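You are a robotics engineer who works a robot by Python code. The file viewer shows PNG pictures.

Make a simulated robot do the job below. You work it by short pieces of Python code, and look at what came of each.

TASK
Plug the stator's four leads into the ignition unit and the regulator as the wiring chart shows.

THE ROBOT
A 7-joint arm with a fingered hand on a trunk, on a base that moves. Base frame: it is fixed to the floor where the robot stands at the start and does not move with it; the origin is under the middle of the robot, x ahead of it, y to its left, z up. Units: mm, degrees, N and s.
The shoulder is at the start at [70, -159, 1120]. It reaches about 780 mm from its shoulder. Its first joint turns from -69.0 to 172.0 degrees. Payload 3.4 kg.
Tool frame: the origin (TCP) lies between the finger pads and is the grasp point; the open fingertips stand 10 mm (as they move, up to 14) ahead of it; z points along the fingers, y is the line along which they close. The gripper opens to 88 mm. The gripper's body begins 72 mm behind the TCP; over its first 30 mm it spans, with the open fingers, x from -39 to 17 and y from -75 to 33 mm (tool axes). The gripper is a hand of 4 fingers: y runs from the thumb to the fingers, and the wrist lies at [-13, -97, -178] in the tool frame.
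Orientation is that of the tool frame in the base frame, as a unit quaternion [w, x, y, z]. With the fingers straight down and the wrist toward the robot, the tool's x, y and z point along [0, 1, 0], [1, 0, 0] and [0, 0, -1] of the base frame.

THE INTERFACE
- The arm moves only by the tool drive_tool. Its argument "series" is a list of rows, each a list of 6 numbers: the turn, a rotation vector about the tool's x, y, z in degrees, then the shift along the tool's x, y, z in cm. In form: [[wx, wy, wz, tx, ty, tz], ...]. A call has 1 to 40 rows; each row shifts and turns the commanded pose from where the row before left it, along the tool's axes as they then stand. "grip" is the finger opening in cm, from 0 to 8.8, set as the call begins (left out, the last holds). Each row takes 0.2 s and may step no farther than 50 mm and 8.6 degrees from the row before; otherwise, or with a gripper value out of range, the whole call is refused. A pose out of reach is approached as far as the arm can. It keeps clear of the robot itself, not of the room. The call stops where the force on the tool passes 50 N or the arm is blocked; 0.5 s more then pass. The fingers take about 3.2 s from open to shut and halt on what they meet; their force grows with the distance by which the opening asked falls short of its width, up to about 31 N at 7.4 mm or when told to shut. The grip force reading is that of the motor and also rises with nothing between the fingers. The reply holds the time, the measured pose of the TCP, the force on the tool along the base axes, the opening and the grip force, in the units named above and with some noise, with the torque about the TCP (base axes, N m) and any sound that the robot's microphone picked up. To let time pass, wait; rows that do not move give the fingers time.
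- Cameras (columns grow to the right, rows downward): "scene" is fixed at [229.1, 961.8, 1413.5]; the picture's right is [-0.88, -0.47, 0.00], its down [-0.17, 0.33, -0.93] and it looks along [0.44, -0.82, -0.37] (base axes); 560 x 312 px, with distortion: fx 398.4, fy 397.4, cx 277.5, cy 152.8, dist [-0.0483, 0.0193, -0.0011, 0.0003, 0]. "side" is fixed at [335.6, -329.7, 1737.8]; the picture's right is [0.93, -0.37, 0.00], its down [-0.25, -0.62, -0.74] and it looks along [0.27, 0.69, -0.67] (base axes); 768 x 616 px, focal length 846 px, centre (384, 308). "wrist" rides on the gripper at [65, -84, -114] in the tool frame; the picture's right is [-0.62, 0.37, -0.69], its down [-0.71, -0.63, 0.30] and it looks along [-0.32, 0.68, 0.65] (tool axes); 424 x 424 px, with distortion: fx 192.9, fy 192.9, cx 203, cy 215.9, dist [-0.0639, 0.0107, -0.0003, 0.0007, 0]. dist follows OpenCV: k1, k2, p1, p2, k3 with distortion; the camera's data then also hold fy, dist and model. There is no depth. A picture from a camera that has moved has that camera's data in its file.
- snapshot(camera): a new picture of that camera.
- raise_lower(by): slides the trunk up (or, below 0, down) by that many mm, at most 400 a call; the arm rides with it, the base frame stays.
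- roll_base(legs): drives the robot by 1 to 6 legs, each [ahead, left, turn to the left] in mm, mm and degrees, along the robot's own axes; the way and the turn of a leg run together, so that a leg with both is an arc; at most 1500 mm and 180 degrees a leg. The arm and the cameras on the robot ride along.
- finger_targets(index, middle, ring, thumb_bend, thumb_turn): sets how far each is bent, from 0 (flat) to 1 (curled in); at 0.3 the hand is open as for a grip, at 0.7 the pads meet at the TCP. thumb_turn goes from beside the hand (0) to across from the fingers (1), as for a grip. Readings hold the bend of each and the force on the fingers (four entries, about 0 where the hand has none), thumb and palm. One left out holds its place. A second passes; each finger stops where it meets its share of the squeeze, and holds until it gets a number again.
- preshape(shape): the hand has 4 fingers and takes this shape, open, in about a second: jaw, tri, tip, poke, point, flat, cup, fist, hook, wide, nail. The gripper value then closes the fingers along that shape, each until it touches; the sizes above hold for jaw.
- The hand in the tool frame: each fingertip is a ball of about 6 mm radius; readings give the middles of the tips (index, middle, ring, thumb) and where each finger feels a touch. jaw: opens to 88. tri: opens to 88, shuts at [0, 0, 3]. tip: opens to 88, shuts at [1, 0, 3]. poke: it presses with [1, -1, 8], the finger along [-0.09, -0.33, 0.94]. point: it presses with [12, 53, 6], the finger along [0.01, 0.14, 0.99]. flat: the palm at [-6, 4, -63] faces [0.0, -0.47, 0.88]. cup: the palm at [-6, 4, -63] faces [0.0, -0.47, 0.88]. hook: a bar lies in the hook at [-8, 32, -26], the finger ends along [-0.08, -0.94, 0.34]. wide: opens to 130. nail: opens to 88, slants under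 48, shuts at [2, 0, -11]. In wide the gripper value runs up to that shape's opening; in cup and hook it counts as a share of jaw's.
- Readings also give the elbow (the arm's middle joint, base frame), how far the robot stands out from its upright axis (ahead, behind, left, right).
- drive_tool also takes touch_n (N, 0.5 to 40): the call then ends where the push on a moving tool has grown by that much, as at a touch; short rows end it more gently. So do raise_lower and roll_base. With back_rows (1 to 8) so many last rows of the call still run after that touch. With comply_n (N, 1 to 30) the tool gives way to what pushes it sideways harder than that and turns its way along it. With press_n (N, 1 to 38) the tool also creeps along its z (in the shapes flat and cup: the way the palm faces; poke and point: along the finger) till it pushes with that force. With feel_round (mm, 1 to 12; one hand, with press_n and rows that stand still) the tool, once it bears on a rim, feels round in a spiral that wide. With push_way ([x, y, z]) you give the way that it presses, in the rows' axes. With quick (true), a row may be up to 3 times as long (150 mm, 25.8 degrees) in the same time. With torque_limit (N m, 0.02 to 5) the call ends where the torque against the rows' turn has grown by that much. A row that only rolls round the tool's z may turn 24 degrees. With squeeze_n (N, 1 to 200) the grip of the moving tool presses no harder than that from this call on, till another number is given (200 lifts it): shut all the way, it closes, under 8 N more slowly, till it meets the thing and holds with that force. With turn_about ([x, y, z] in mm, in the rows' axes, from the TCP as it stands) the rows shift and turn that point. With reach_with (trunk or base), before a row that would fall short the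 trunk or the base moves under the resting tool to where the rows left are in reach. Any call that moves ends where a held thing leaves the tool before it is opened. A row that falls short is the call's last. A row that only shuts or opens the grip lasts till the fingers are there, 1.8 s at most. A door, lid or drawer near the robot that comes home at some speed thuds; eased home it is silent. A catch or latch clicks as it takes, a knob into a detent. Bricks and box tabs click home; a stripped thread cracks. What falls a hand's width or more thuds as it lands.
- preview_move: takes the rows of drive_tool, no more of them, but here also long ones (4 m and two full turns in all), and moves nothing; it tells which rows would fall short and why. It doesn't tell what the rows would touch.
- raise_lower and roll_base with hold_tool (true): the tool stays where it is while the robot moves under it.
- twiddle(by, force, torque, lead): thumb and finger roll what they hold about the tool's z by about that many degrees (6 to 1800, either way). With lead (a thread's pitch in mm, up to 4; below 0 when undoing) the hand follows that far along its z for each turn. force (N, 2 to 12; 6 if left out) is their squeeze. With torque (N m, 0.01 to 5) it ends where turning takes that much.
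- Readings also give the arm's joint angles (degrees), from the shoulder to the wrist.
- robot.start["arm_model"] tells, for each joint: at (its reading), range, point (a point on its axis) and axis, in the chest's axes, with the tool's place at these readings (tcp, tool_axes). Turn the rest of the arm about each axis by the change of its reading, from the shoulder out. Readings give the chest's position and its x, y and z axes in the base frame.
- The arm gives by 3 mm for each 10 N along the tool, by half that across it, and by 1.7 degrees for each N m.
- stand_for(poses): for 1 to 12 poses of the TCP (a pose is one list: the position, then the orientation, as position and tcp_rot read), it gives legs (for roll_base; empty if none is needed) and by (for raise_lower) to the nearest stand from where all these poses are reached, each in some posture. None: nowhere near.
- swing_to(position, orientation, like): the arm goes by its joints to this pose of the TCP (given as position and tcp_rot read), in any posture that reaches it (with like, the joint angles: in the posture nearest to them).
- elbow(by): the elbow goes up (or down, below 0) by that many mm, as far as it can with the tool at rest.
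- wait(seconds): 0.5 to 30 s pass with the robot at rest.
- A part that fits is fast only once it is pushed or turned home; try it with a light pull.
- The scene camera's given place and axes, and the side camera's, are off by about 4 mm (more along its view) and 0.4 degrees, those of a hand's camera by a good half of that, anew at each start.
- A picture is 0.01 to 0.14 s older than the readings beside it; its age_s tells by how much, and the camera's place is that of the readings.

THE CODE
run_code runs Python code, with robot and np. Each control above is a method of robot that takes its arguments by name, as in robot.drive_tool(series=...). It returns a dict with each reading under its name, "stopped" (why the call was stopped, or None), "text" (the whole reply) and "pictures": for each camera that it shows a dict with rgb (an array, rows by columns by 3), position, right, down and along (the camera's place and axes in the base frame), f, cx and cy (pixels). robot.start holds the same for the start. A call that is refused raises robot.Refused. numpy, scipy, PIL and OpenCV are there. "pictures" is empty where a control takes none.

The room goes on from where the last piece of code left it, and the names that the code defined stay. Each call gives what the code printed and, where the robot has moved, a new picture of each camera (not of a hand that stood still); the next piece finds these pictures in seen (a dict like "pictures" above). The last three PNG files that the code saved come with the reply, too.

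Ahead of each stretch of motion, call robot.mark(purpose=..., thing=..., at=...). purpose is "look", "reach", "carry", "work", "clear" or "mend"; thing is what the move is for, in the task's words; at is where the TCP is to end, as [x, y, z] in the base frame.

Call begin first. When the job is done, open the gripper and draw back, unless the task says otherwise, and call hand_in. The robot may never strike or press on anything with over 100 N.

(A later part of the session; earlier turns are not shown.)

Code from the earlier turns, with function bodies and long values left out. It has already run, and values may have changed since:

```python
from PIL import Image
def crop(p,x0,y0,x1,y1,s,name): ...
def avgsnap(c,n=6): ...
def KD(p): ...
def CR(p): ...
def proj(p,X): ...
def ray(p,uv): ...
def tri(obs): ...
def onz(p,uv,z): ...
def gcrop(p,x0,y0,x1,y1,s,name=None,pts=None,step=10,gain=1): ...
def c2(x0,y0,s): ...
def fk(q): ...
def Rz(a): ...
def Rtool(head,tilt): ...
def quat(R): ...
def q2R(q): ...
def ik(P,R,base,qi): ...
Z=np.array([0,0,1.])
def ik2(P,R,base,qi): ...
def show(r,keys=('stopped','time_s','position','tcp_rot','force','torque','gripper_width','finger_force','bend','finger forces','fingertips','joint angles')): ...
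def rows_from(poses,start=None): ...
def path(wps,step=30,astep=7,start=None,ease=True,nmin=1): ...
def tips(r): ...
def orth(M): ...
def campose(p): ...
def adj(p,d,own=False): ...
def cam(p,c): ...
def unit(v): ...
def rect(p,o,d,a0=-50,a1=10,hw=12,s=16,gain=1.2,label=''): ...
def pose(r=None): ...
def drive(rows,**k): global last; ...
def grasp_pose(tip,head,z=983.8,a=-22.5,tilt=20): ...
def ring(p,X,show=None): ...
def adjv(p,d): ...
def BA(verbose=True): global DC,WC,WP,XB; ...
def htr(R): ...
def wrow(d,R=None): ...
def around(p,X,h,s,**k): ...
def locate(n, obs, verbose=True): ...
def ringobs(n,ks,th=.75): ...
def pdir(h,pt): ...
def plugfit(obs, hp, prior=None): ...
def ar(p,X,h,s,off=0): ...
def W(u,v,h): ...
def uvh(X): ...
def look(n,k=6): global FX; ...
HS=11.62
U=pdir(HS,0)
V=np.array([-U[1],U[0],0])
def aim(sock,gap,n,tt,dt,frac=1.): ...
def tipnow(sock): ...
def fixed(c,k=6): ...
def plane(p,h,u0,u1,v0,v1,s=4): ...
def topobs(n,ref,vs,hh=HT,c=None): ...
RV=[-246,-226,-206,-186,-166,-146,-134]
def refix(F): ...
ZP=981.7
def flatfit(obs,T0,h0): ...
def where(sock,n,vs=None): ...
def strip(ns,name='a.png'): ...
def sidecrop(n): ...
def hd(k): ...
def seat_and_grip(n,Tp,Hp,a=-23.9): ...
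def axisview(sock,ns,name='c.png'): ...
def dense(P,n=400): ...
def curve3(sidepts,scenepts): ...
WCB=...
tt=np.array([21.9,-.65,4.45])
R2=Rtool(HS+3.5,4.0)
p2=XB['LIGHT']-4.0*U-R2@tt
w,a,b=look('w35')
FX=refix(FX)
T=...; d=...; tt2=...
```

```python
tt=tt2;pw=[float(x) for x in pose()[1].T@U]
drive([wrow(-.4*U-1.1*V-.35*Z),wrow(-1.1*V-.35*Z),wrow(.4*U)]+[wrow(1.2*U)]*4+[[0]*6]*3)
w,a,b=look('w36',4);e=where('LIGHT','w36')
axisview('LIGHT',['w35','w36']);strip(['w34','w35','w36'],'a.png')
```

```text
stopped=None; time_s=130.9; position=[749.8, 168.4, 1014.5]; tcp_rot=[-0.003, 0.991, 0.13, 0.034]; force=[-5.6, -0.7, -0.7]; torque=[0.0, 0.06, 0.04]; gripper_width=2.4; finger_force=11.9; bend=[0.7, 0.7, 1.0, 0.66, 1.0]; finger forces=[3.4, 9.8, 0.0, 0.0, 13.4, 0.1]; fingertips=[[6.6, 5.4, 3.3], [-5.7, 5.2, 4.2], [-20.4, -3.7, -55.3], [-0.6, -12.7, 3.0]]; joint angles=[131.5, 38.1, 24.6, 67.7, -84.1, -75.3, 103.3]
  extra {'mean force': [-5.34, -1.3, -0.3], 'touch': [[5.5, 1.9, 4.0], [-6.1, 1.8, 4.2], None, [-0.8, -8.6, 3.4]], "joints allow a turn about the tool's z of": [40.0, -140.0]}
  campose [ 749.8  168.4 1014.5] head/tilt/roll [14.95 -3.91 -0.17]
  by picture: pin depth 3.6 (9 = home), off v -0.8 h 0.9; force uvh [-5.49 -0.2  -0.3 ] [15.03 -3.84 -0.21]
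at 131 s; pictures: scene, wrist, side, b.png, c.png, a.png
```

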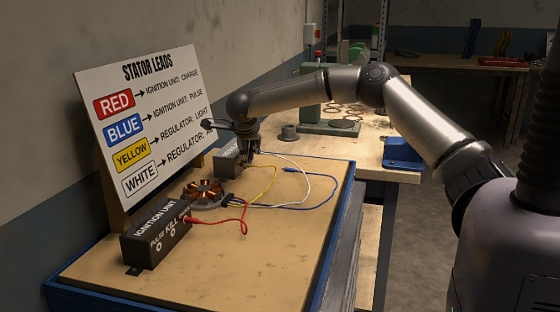

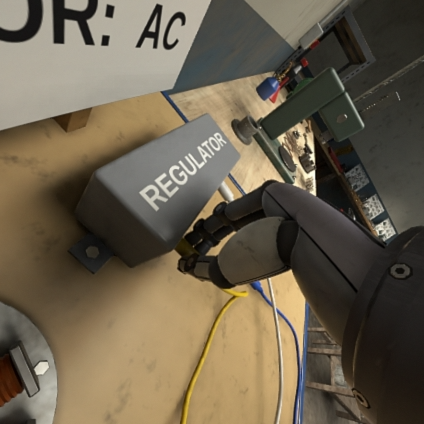

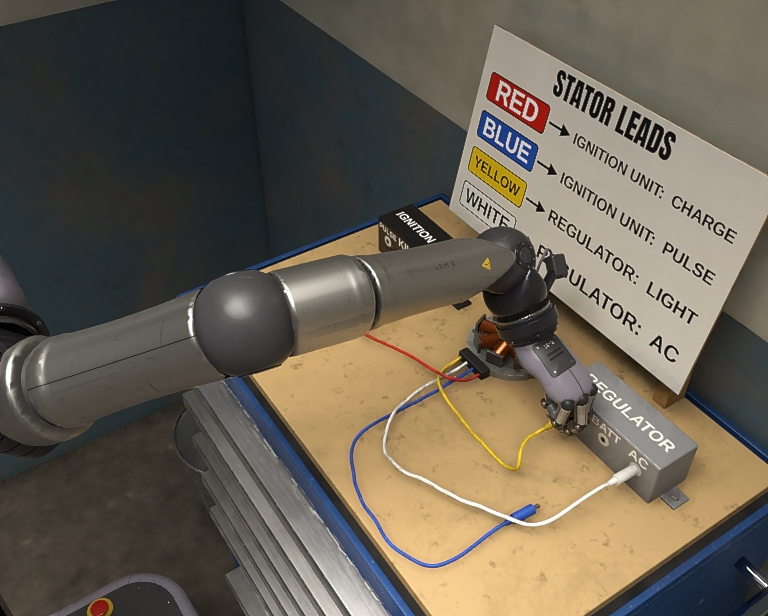

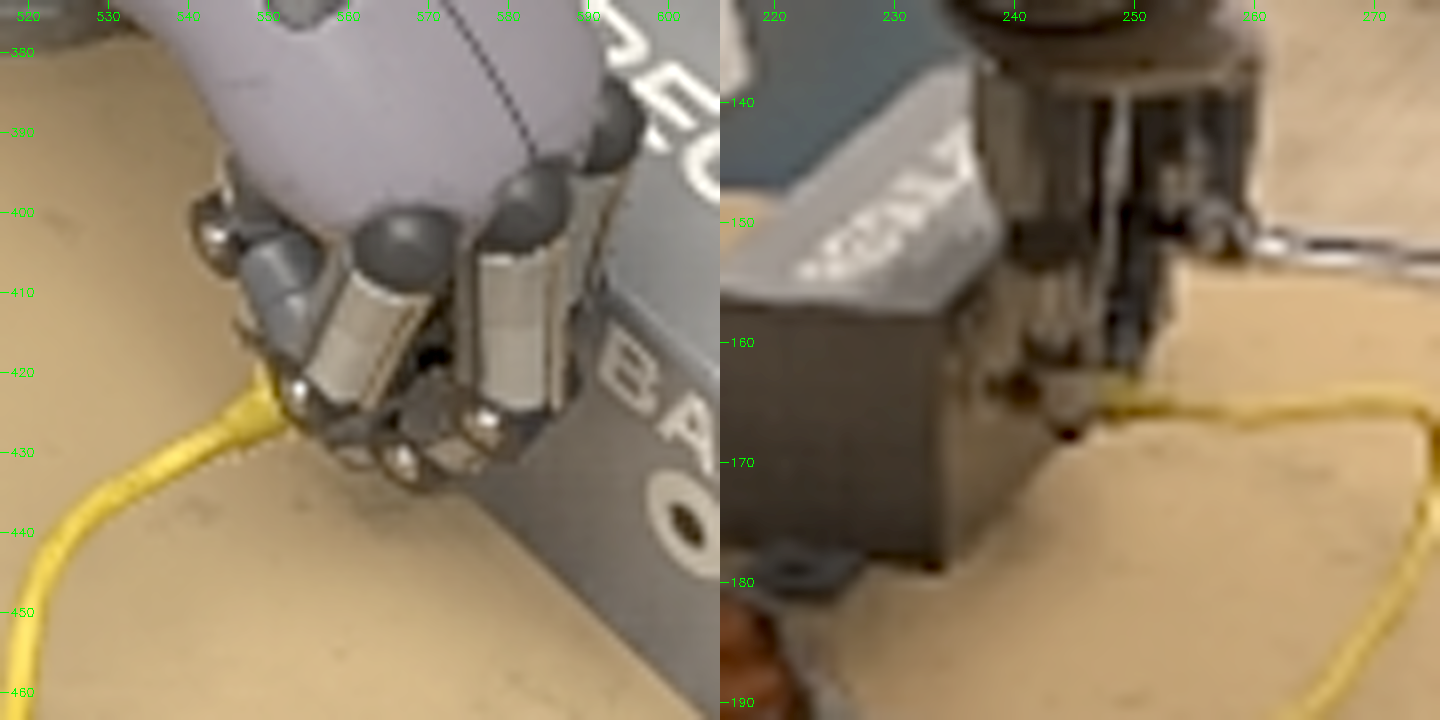

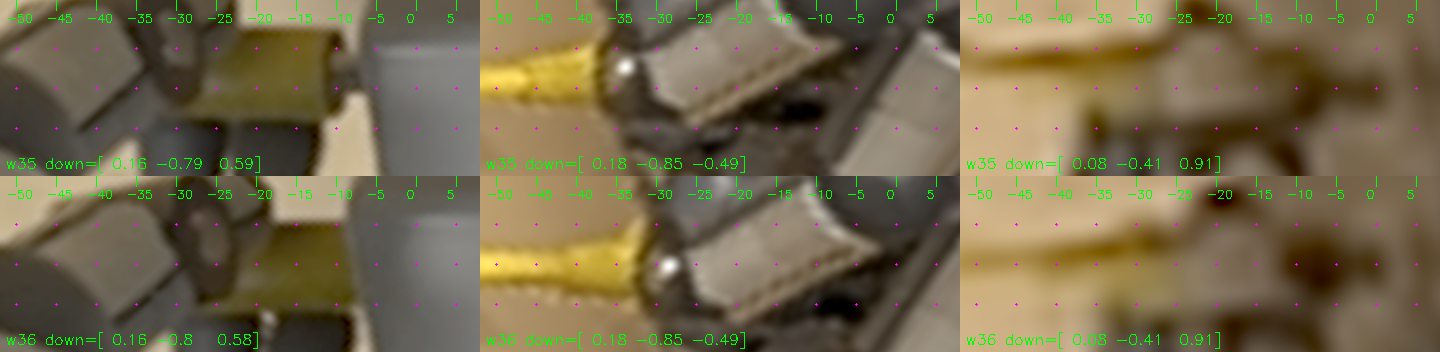

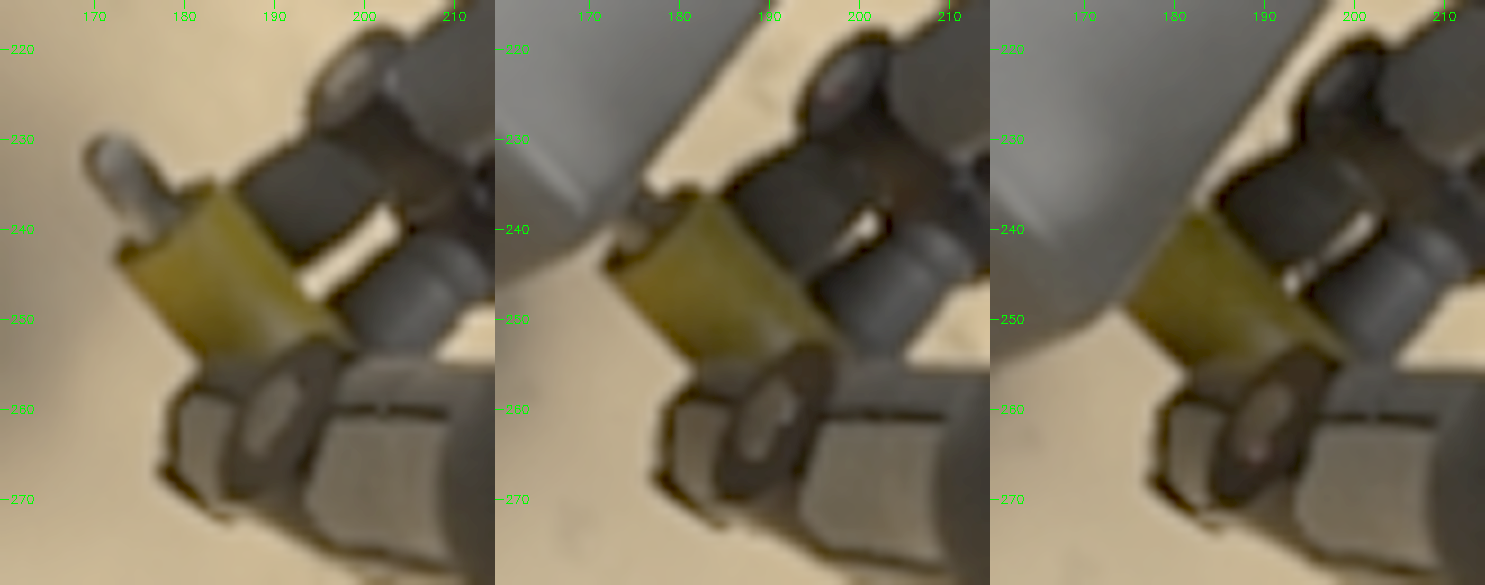

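```python
r=drive([wrow(.75*U+.15*V-.04*Z)]*8+[[0]*6]*5,press_n=15,push_way=pw)
w,a,b=look('w37',4);e=where('LIGHT','w37');ns=['w36','w37']
if 'snap' in str(r.get('heard')):
    robot.mark(purpose='work',thing="the yellow lead's plug, a light pull to check it",at=WP['w37'][0].tolist())
    r=drive([wrow(-.3*V)]*4+[[0]*6]*3,press_n=3,push_way=[-x for x in pw])
    w,a,b=look('w38',4);e=where('LIGHT','w38');ns.append('w38')
axisview('LIGHT',ns)
```

```text
stopped=None; time_s=134.1; position=[757.3, 171.9, 1014.0]; tcp_rot=[-0.002, 0.991, 0.13, 0.034]; force=[-11.4, -0.5, 1.3]; torque=[0.03, -0.09, 0.01]; gripper_width=3.7; finger_force=11.7; bend=[0.7, 0.71, 1.0, 0.65, 1.0]; finger forces=[10.5, 6.6, 0.1, 0.0, 13.0, 0.0]; fingertips=[[6.6, 5.4, 3.3], [-9.7, 4.2, 2.7], [-20.4, -3.7, -55.3], [-0.8, -13.5, 2.3]]; joint angles=[129.1, 36.5, 25.4, 63.9, -82.9, -75.2, 101.9]
  extra {'mean force': [-11.05, -2.85, 1.35], 'touch': [[7.3, 2.1, 4.1], [-9.0, 0.0, 4.2], None, [-1.5, -10.3, 4.4]], "joints allow a turn about the tool's z of": [30.0, -140.0], 'heard': 'snap'}
  campose [ 757.3  171.9 1014. ] head/tilt/roll [14.96 -3.89 -0.28]
  by picture: pin depth 11.2 (9 = home), off v 0.7 h 2.0; force uvh [-11.4   -0.57   1.35] [14.95 -3.92 -0.3 ]
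stopped=None; time_s=135.7; position=[754.2, 171.5, 1013.6]; tcp_rot=[-0.004, 0.99, 0.133, 0.034]; force=[2.0, 3.2, 1.7]; torque=[0.01, 0.02, 0.06]; gripper_width=2.9; finger_force=11.9; bend=[0.7, 0.71, 1.0, 0.66, 1.0]; finger forces=[4.5, 5.5, 0.0, 0.0, 13.2, 0.1]; fingertips=[[8.2, 5.8, 2.7], [-9.7, 4.2, 2.7], [-20.4, -3.7, -55.3], [1.1, -13.6, 3.3]]; joint angles=[131.4, 37.7, 24.3, 67.3, -83.6, -74.6, 103.1]
  extra {'mean force': [1.99, 2.95, 1.7], 'touch': [[8.1, 3.3, 3.9], [-10.1, -0.5, 3.8], None, [0.7, -9.4, 4.9]], "joints allow a turn about the tool's z of": [40.0, -140.0]}
  campose [ 754.2  171.5 1013.6] head/tilt/roll [15.31 -3.93 -0.06]
  by picture: pin depth 7.8 (9 = home), off v 1.0 h 1.1; force uvh [2.54 2.49 1.7 ] [15.28 -4.05 -0.18]
at 136 s; pictures: scene, wrist, side, a.png, b.png, c.png
```

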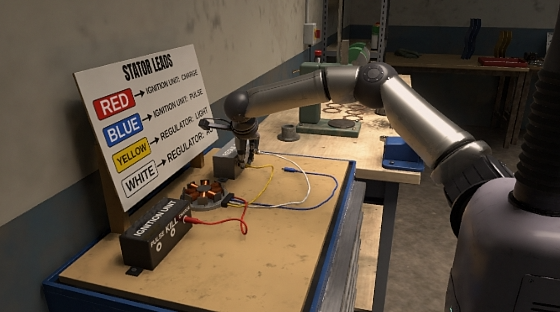

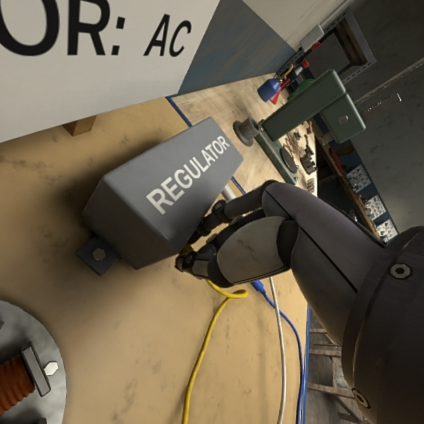

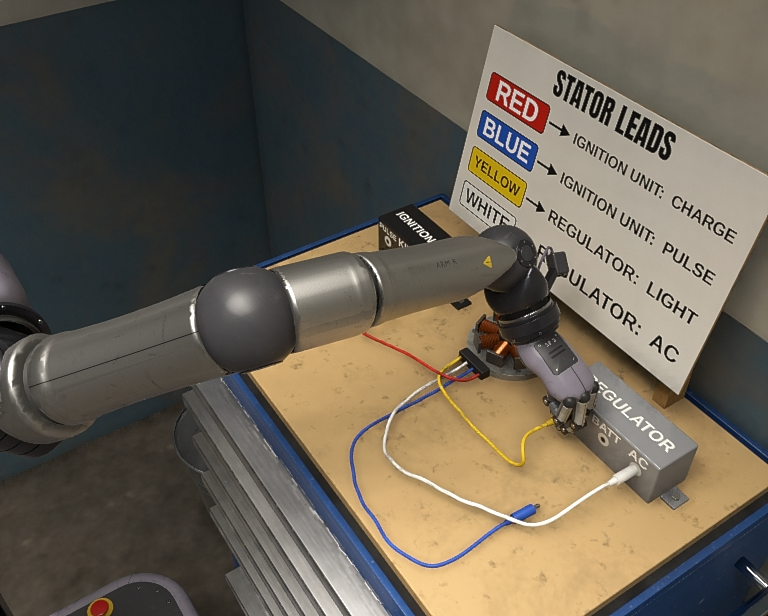

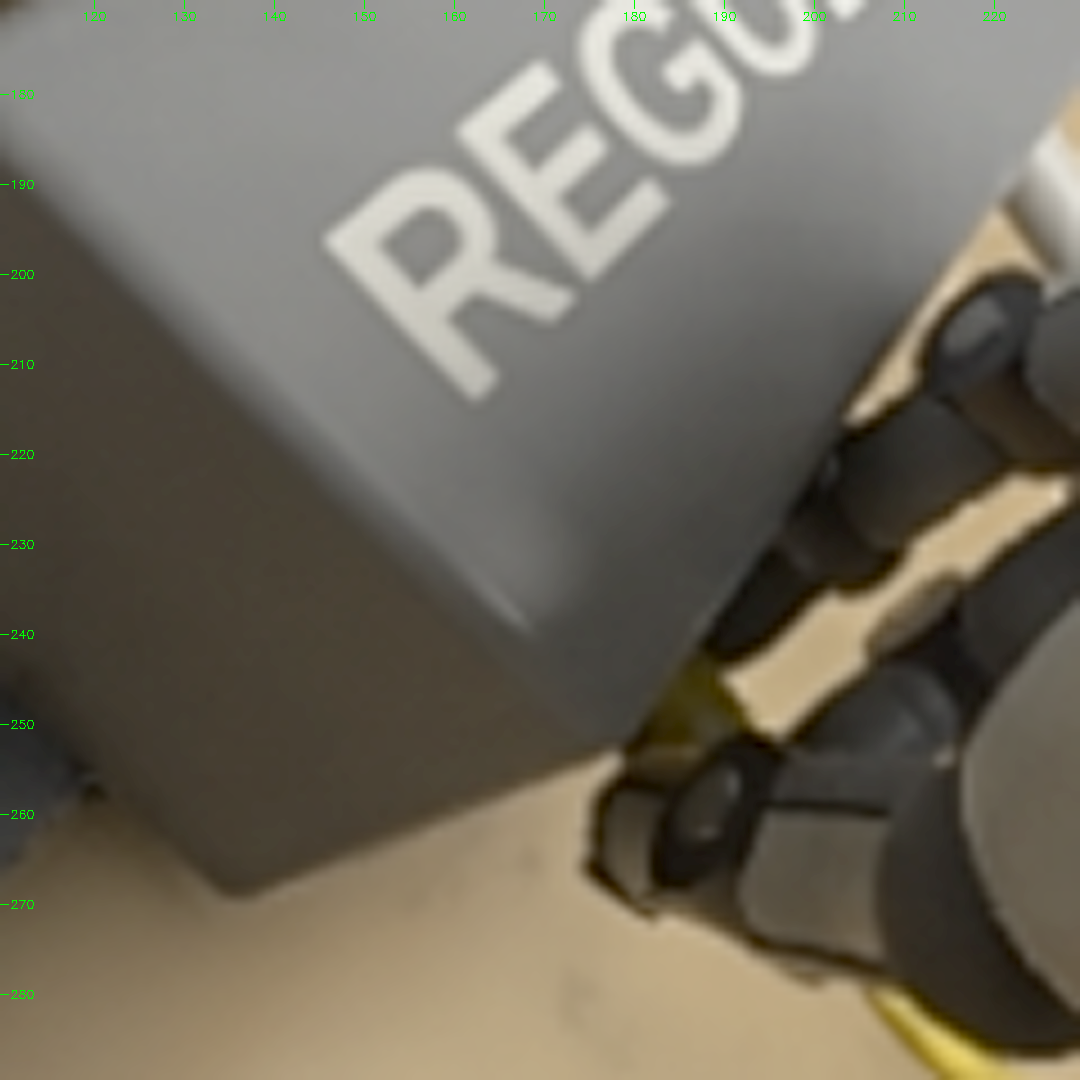

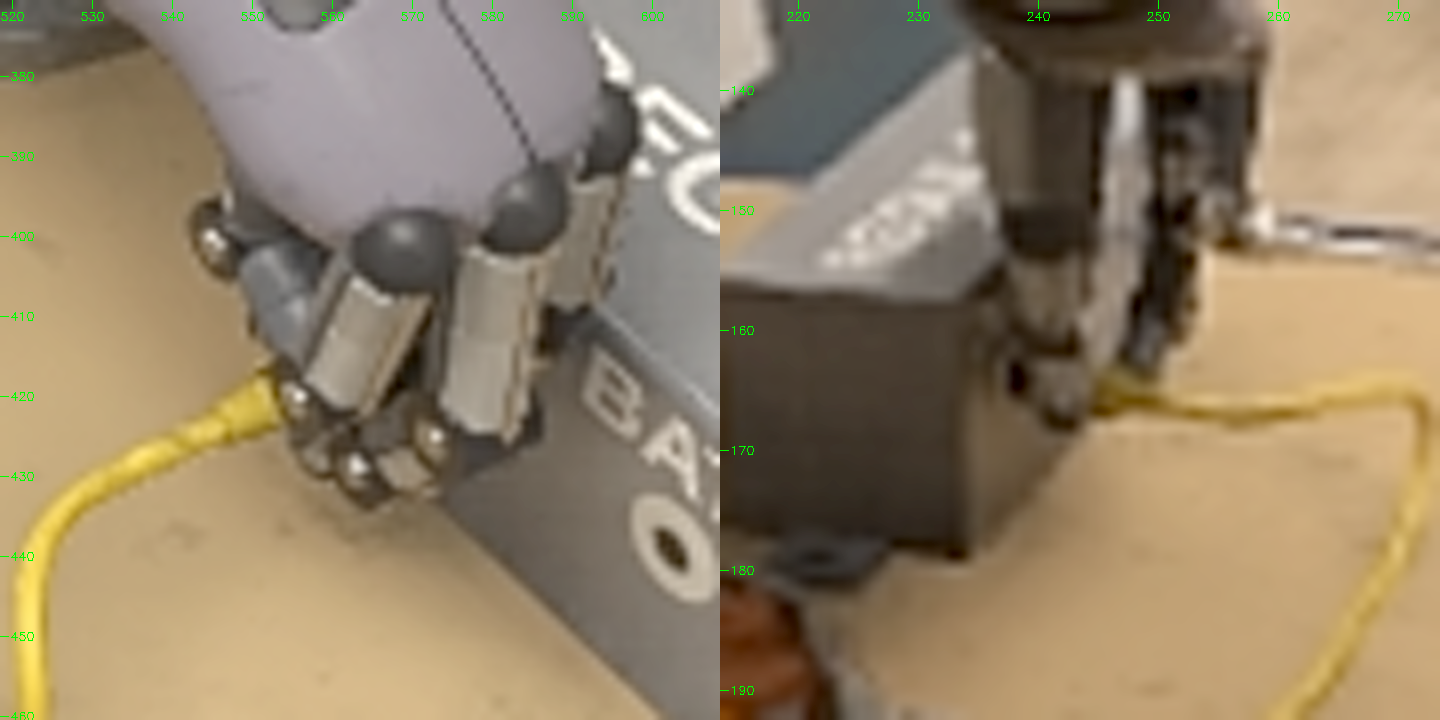

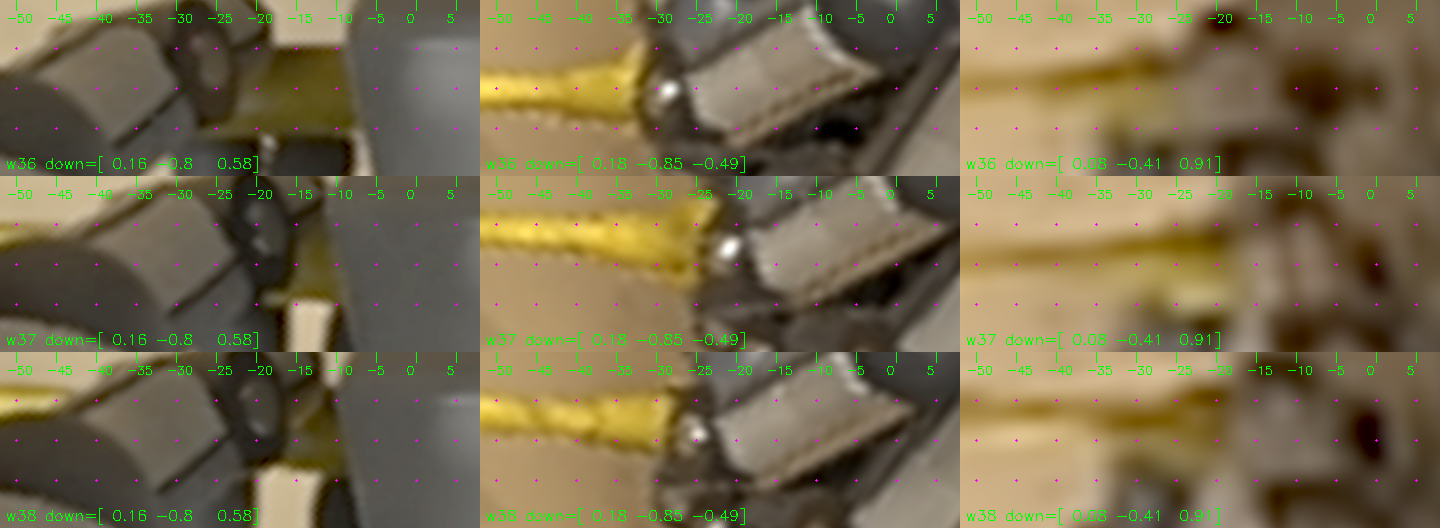

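```python
FX={c:dict(WC[c],rgb=avgsnap(c,6)['rgb']) for c in('side','scene')}
TB=XB['B_tip'].copy();HB=hd('B')
Image.fromarray(np.vstack([rect(p,TB,pdir(HB,0),a0=-100,hw=10,s=12) for p in(WC['side'],FX['side'],WC['w23'],FX['scene'])])).save('a.png')
gcrop(FX['side'],340,340,660,580,4,'b.png',step=20,pts=proj(WC['side'],WCB[:10]))
gp,gR=grasp_pose(TB,HB,z=ZP+.5,a=-24.3,tilt=0);D=pdir(HB,0)
p,R=WP['w38']
rows=path([(p+27*Z-6*U,R),(W(-50,-170,82),Rtool(11,7)),(W(-125,-195,62),Rtool(HB,10)),(gp-60*D+28*Z,Rtool(HB,10)),(gp-58*D+6*Z,Rtool(HB,10))],step=18,start=(p,R))
print(len(rows),robot.preview_move(series=rows)['text'],uvh(gp-58*D))
```

```text
16 every row is in reach
fingertips at the last pose, as now bent (base frame): [[608.0, 79.0, 990.0], [590.0, 79.0, 987.0], [568.0, 84.0, 1042.0], [598.0, 97.0, 988.0]] [-150.63 -198.51    8.2 ]
at 136 s; pictures: scene, wrist, side, a.png, b.png
```

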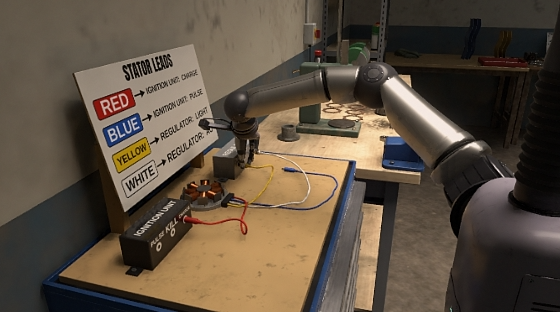

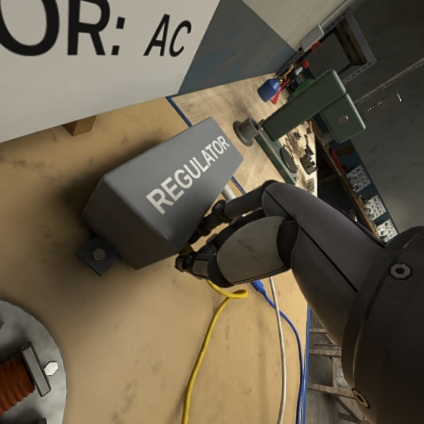

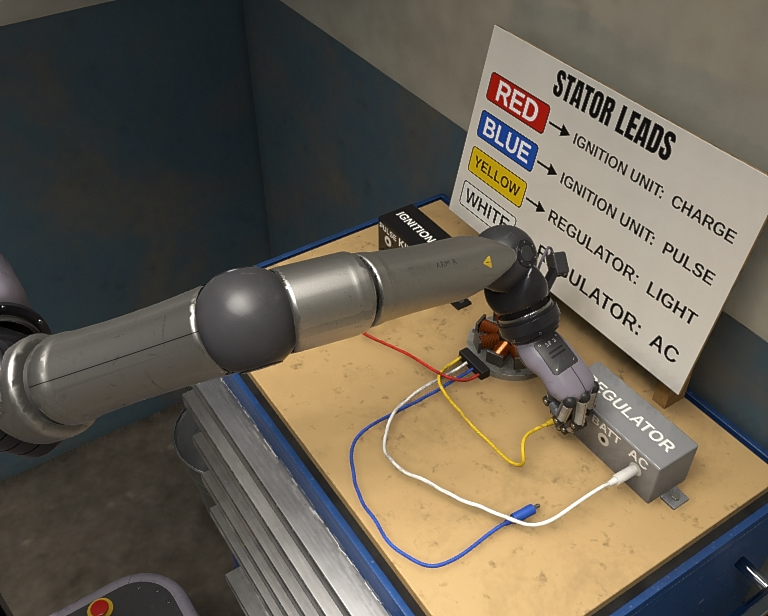

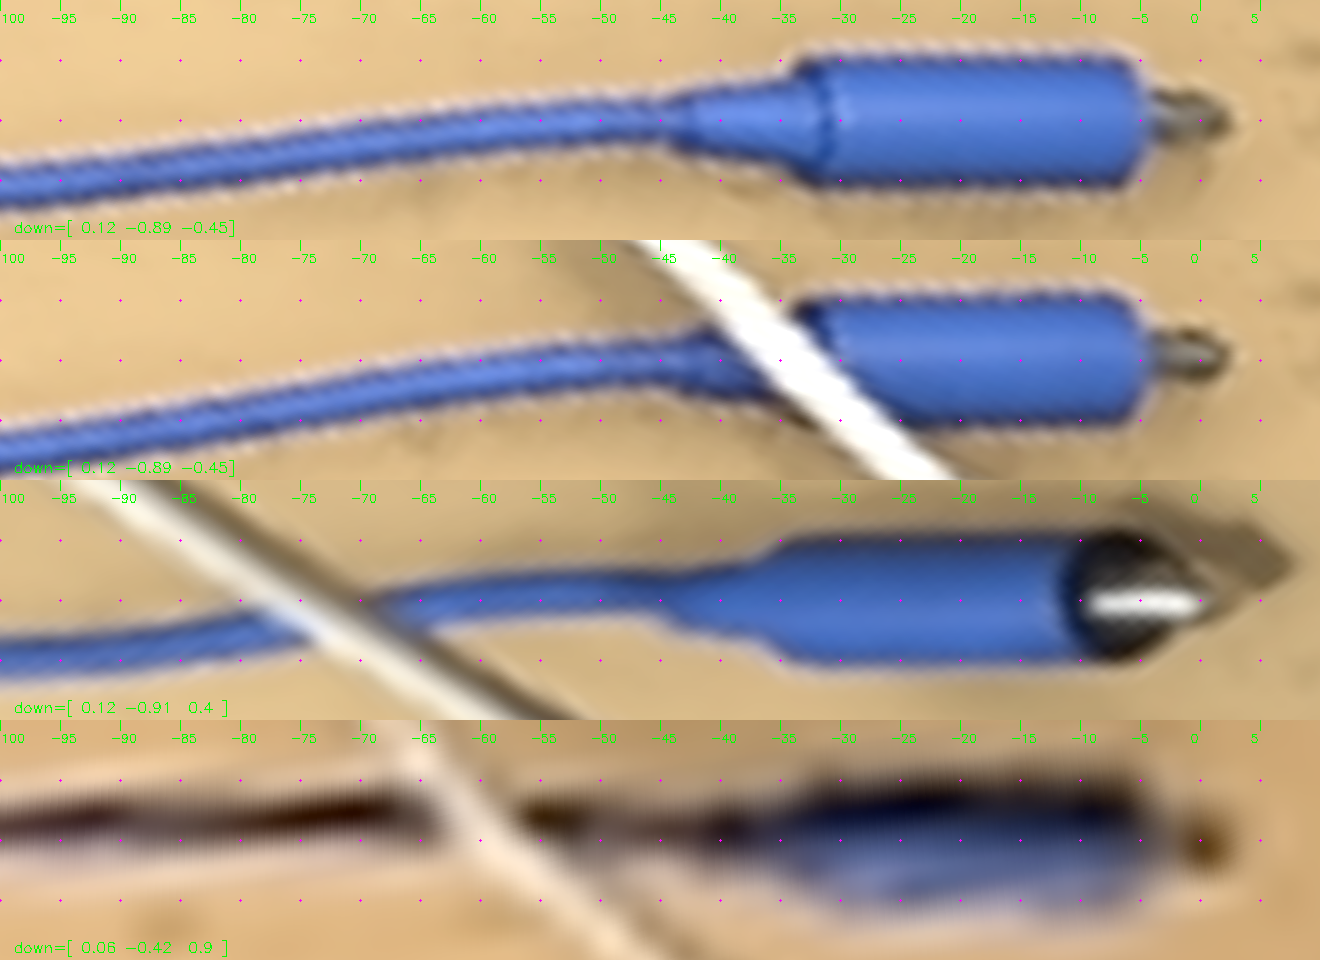

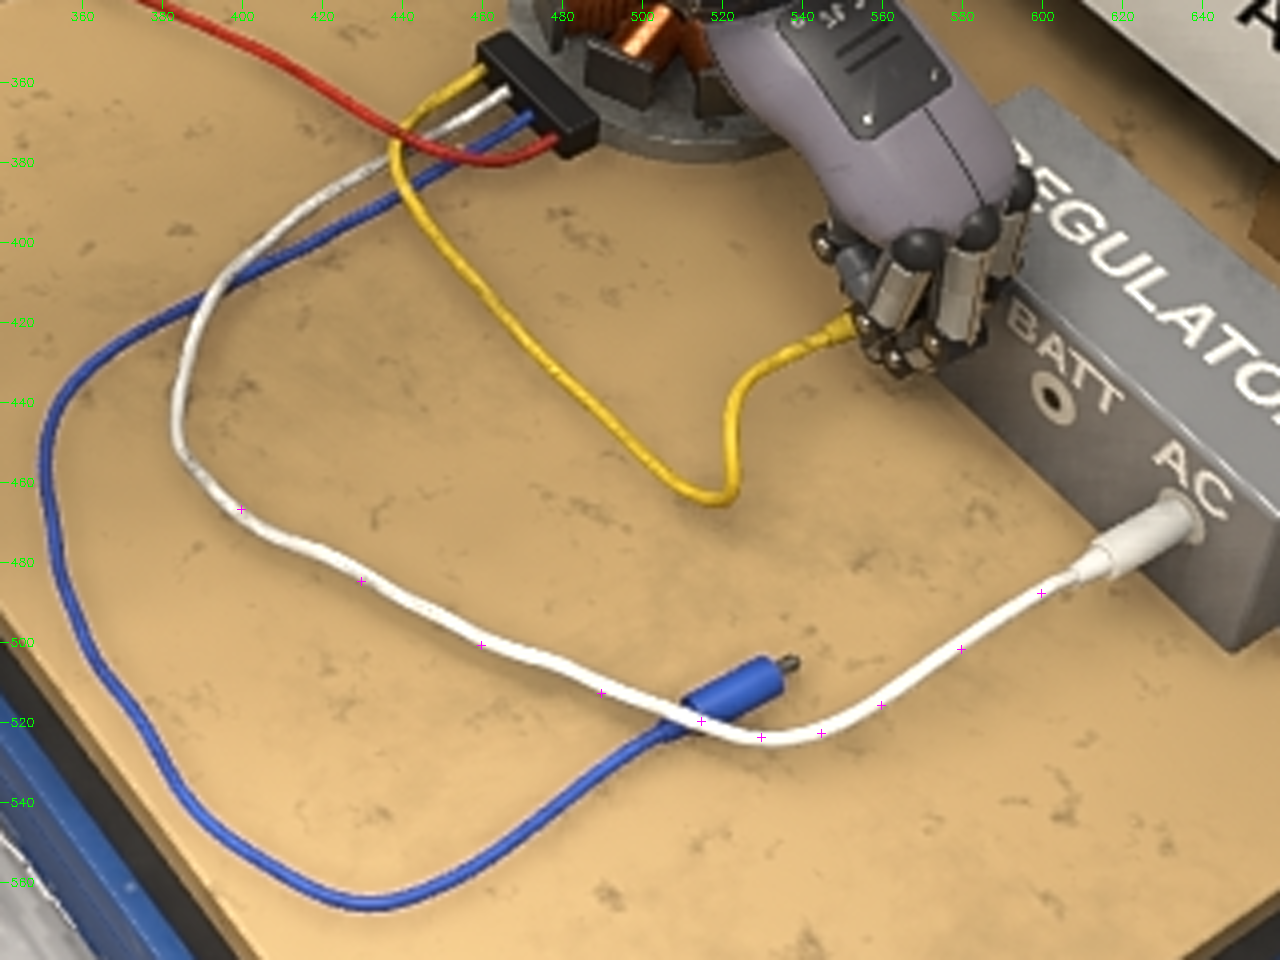

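```python
HB=hd('B')+.3;D=pdir(HB,0);gp,gR=grasp_pose(TB,HB,z=ZP+.5,a=-24.6,tilt=0)
robot.mark(purpose='clear',thing="the yellow lead's plug",at=(p+28*Z-8*U).tolist())
drive([[0]*6]*3,grip=2.5)
robot.mark(purpose='reach',thing="the blue lead's plug",at=gp.tolist())
Rt=Rtool(HB,10);mid_=gp-60*D+11*Z-1.5*V
rows=path([(p+27*Z-6*U,R),(W(-50,-170,82),Rtool(11,7)),(W(-125,-195,64),Rt),(gp-63*D+30*Z-2*V,Rt),(mid_,Rt)],step=18,start=(p-1.5*U-.5*V,R))
rows+=path([(gp-51*D+6*Z,Rt),(gp-20*D+6*Z,Rtool(HB,8)),(gp+4*Z,gR)],step=7,astep=3,start=(mid_,Rt))
print(len(rows))
drive(rows);print(gp)
w,a,b=look('w39')
locate('w39',topobs('w39',WC['side'],RV,60.66)+ringobs('w39',('BATT',),.6))
FX=refix(FX)
Image.fromarray(np.vstack([rect(WC['w39'],TB,D,a0=-55,hw=10,gain=1.4),rect(FX['side'],TB,D,a0=-55,hw=10),rect(FX['side'],XB['LIGHT'],U,a0=-55,hw=10)])).save('c.png')
```

```text
stopped=None; time_s=138.2; position=[754.2, 171.0, 1013.6]; tcp_rot=[-0.005, 0.991, 0.133, 0.034]; force=[0.3, -0.7, -0.1]; torque=[0.0, 0.0, -0.01]; gripper_width=24.0; finger_force=0.0; bend=[0.59, 0.59, 0.95, 0.59, 1.0]; finger forces=[0.0, 0.1, 0.0, 0.0, 0.0, 0.1]; fingertips=[[7.0, 18.8, 3.6], [-7.3, 18.4, 3.1], [-21.1, -6.1, -47.2], [-0.2, -18.5, 3.3]]; joint angles=[131.3, 37.6, 24.3, 67.1, -83.5, -74.7, 103.0]
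  extra {'mean force': [-0.15, 0.41, 0.34], "joints allow a turn about the tool's z of": [30.0, -140.0]}
  campose [ 754.2  171.  1013.6] head/tilt/roll [15.29 -3.94  0.05]
27
stopped=None; time_s=143.9; position=[656.1, 92.3, 988.3]; tcp_rot=[-0.003, 0.998, 0.069, 0.0]; force=[0.3, -0.3, -0.3]; torque=[0.03, 0.0, 0.02]; gripper_width=24.1; finger_force=0.0; bend=[0.59, 0.59, 0.95, 0.59, 1.0]; finger forces=[0.1, 0.1, 0.0, 0.0, 0.1, 0.0]; fingertips=[[7.0, 18.8, 3.6], [-7.2, 18.3, 3.0], [-20.9, -5.8, -45.9], [-0.2, -18.5, 3.3]]; joint angles=[139.9, 66.2, 33.2, 88.7, -106.8, -92.6, 108.0]
  extra {"joints allow a turn about the tool's z of": [70.0, -170.0]}
  campose [656.1  92.3 988.3] head/tilt/roll [ 7.91 -0.02  0.34]
[657.63  92.38 985.2 ]
w39 [655.69  92.01 988.04] [ 7.92 -0.01  0.24] res [0.2 0.4]
at 144 s; pictures: scene, wrist, side, a.png, b.png, c.png
```

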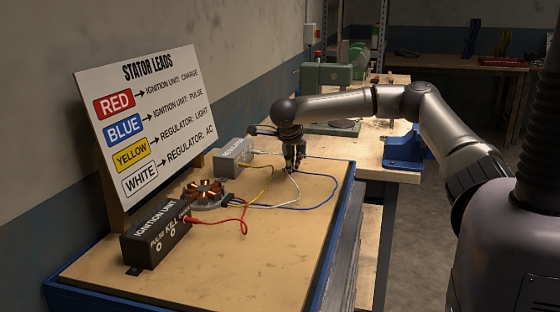

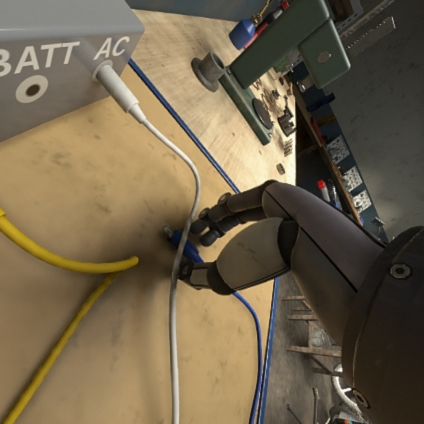

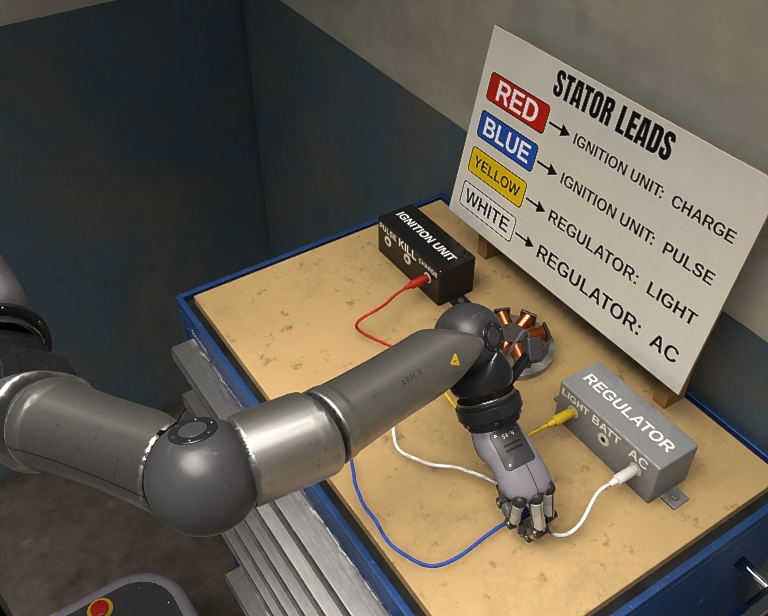

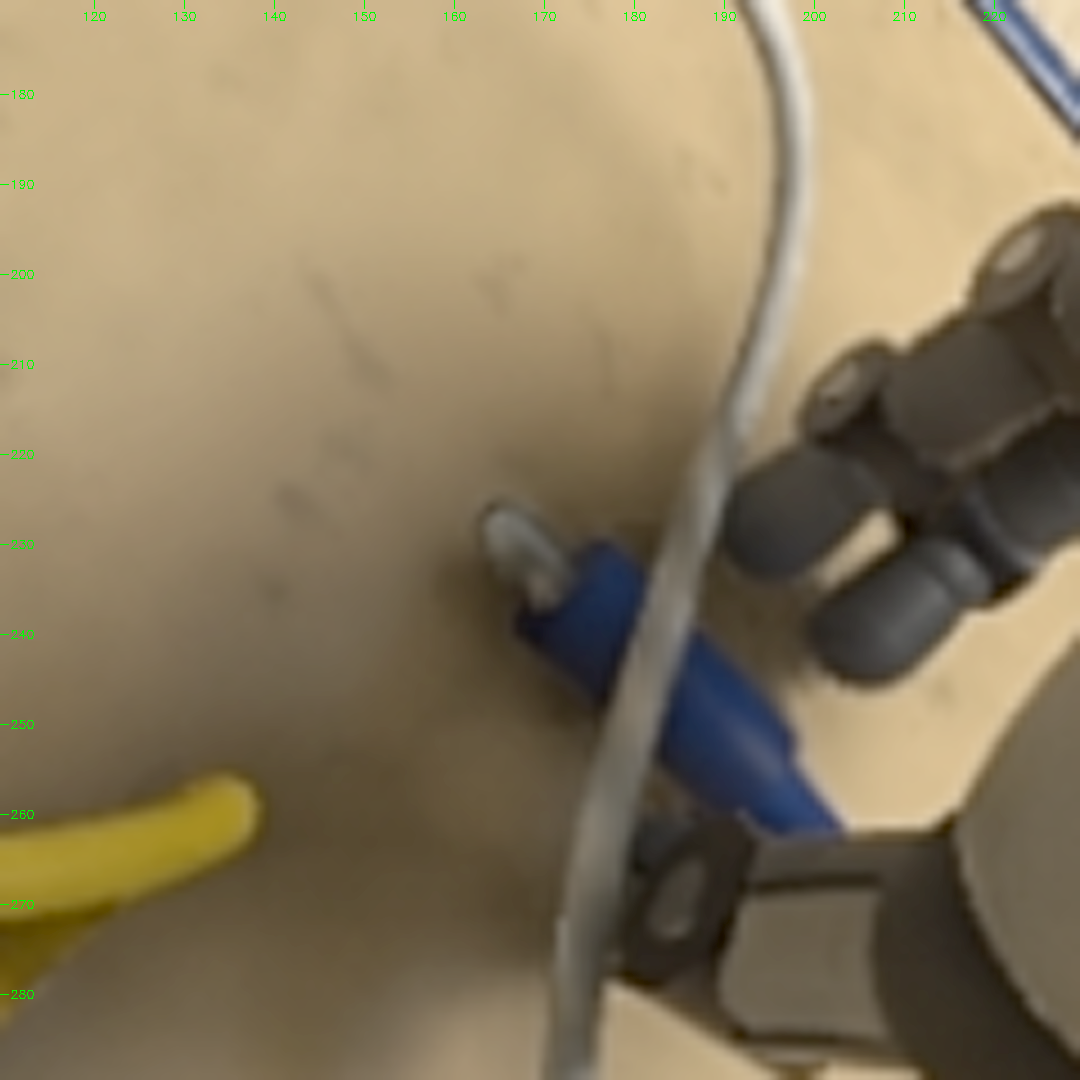

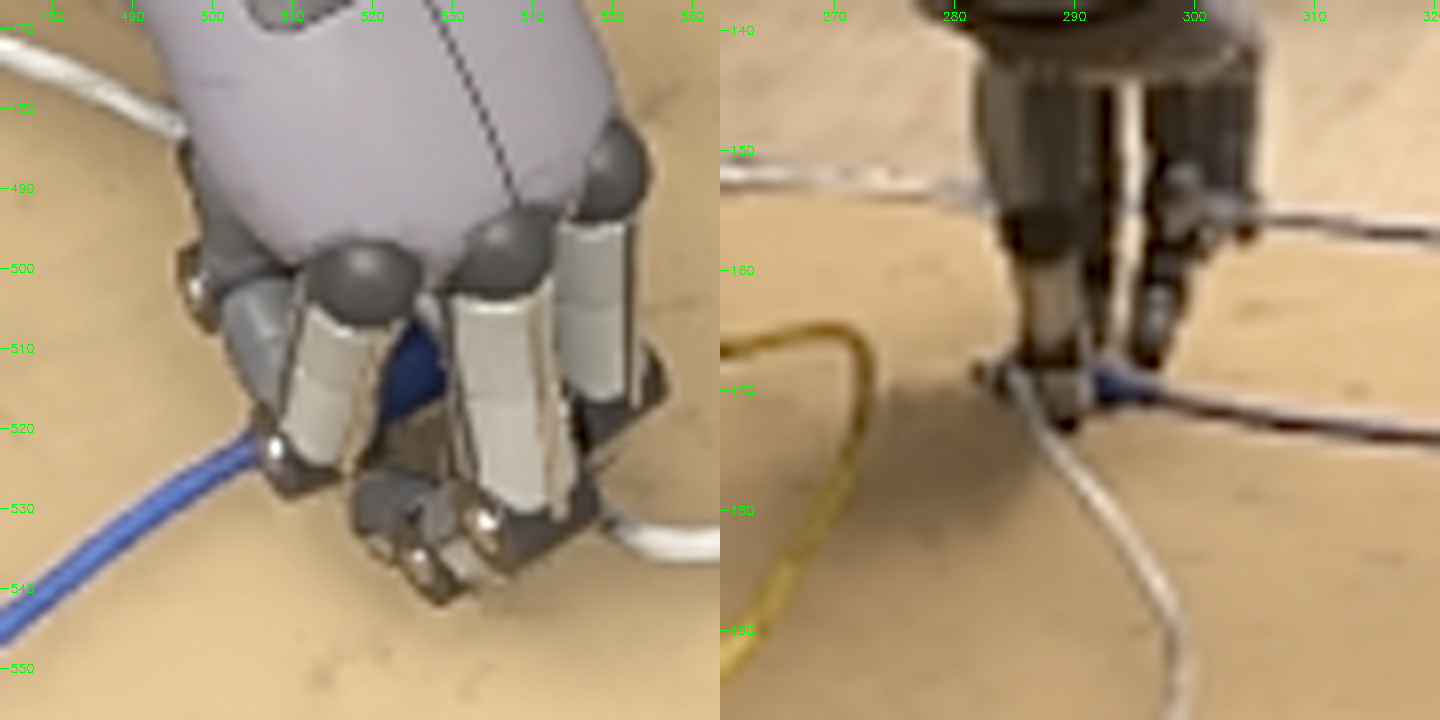

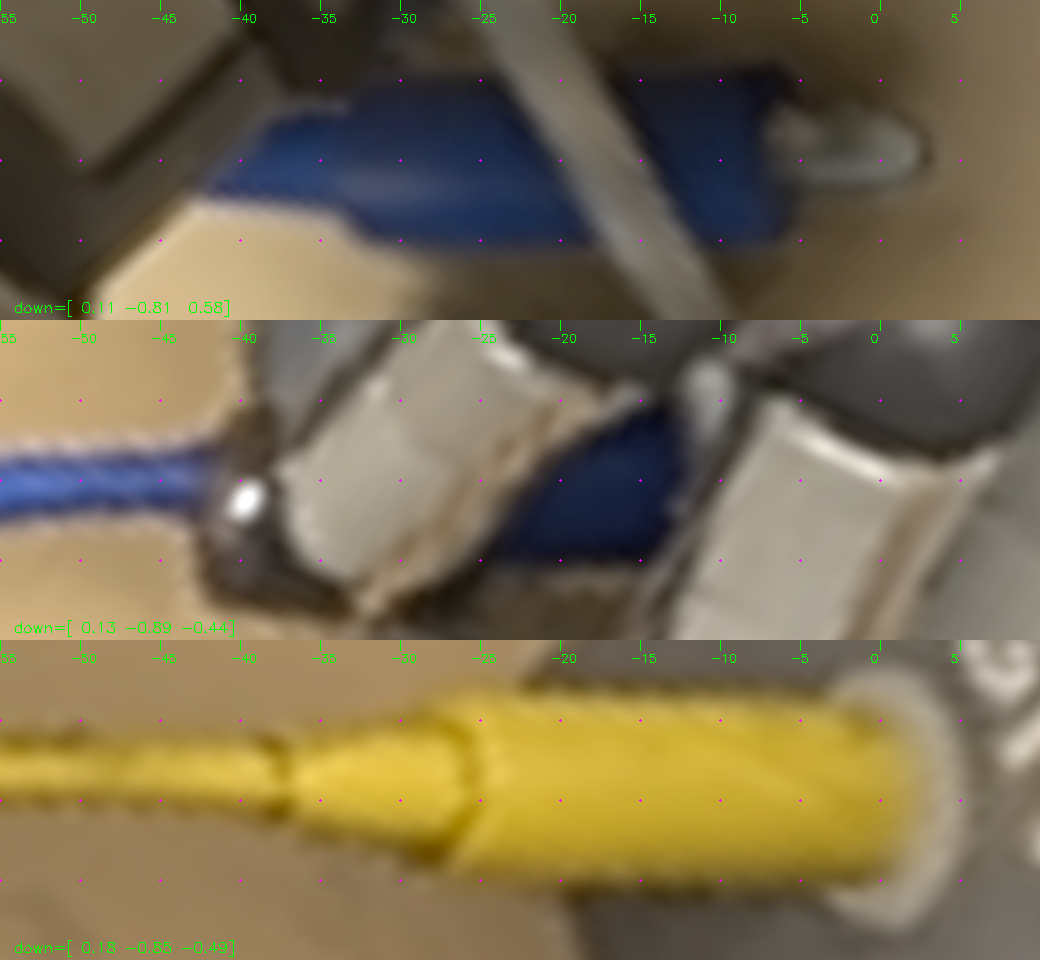

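```python
seat_and_grip('w39',TB+np.array([-.1,.4,0]),HB,a=-24.7)
w,a,b=look('w40',4);locate('w40',ringobs('w40',('BATT',),.6))
```

```text
shift [1.75 0.76 0.  ] -1.6419758225541046
stopped=None; time_s=144.8; position=[657.7, 94.3, 986.8]; tcp_rot=[-0.003, 0.998, 0.069, 0.0]; force=[0.4, 0.5, 1.2]; torque=[0.01, 0.01, 0.02]; gripper_width=24.1; finger_force=0.1; bend=[0.59, 0.59, 0.95, 0.6, 1.0]; finger forces=[0.1, 0.0, 0.0, 0.0, 0.1, 0.0]; fingertips=[[7.0, 18.8, 3.6], [-7.2, 18.3, 3.0], [-20.9, -5.8, -45.9], [-0.2, -18.5, 3.3]]; joint angles=[139.4, 65.7, 33.3, 88.3, -106.5, -92.2, 108.1]
  extra {"joints allow a turn about the tool's z of": [70.0, -170.0]}
  campose [657.7  94.3 986.8] head/tilt/roll [ 7.91 -0.02  0.34]
stopped=None; time_s=145.9; position=[657.9, 94.6, 984.9]; tcp_rot=[-0.002, 0.998, 0.068, 0.002]; force=[-0.9, -0.1, 5.2]; torque=[0.0, 0.0, -0.01]; gripper_width=24.0; finger_force=0.1; bend=[0.59, 0.59, 0.95, 0.59, 1.0]; finger forces=[0.0, 1.2, 0.0, 0.1, 2.6, 0.0]; fingertips=[[6.6, 17.5, 3.2], [-7.2, 18.3, 3.0], [-20.9, -5.8, -45.9], [-0.2, -18.5, 3.3]]; joint angles=[139.1, 65.7, 33.1, 88.3, -106.6, -91.7, 108.5]
  extra {'mean force': [-0.45, -0.16, 2.32], 'touch': [None, [-10.8, 16.4, 10.2], None, [3.2, -22.1, 9.5]], "joints allow a turn about the tool's z of": [70.0, -170.0]}
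  campose [657.9  94.6 984.9] head/tilt/roll [ 7.8  -0.24  0.21]
stopped=None; time_s=148.0; position=[658.2, 95.1, 984.8]; tcp_rot=[-0.002, 0.998, 0.069, 0.001]; force=[-0.9, 2.0, 3.2]; torque=[0.04, -0.01, -0.03]; gripper_width=5.7; finger_force=11.9; bend=[0.7, 0.69, 0.99, 0.65, 1.0]; finger forces=[6.1, 5.1, 0.1, 0.0, 13.4, 0.0]; fingertips=[[7.6, 6.0, 3.4], [-7.9, 8.3, 3.1], [-20.2, -6.2, -51.7], [-1.5, -12.3, 1.2]]; joint angles=[139.0, 65.6, 33.1, 88.2, -106.5, -91.6, 108.4]
  extra {'touch': [[7.1, 2.7, 4.3], [-7.0, 3.7, 3.8], None, [-0.3, -9.0, 4.2]], "joints allow a turn about the tool's z of": [70.0, -170.0]}
  campose [658.2  95.1 984.8] head/tilt/roll [ 7.91 -0.13  0.22]
w40 [657.99  93.85 984.51] [ 7.96 -0.18  0.22] res [0.  0.1]
at 148 s; pictures: scene, wrist, side, a.png, b.png
```

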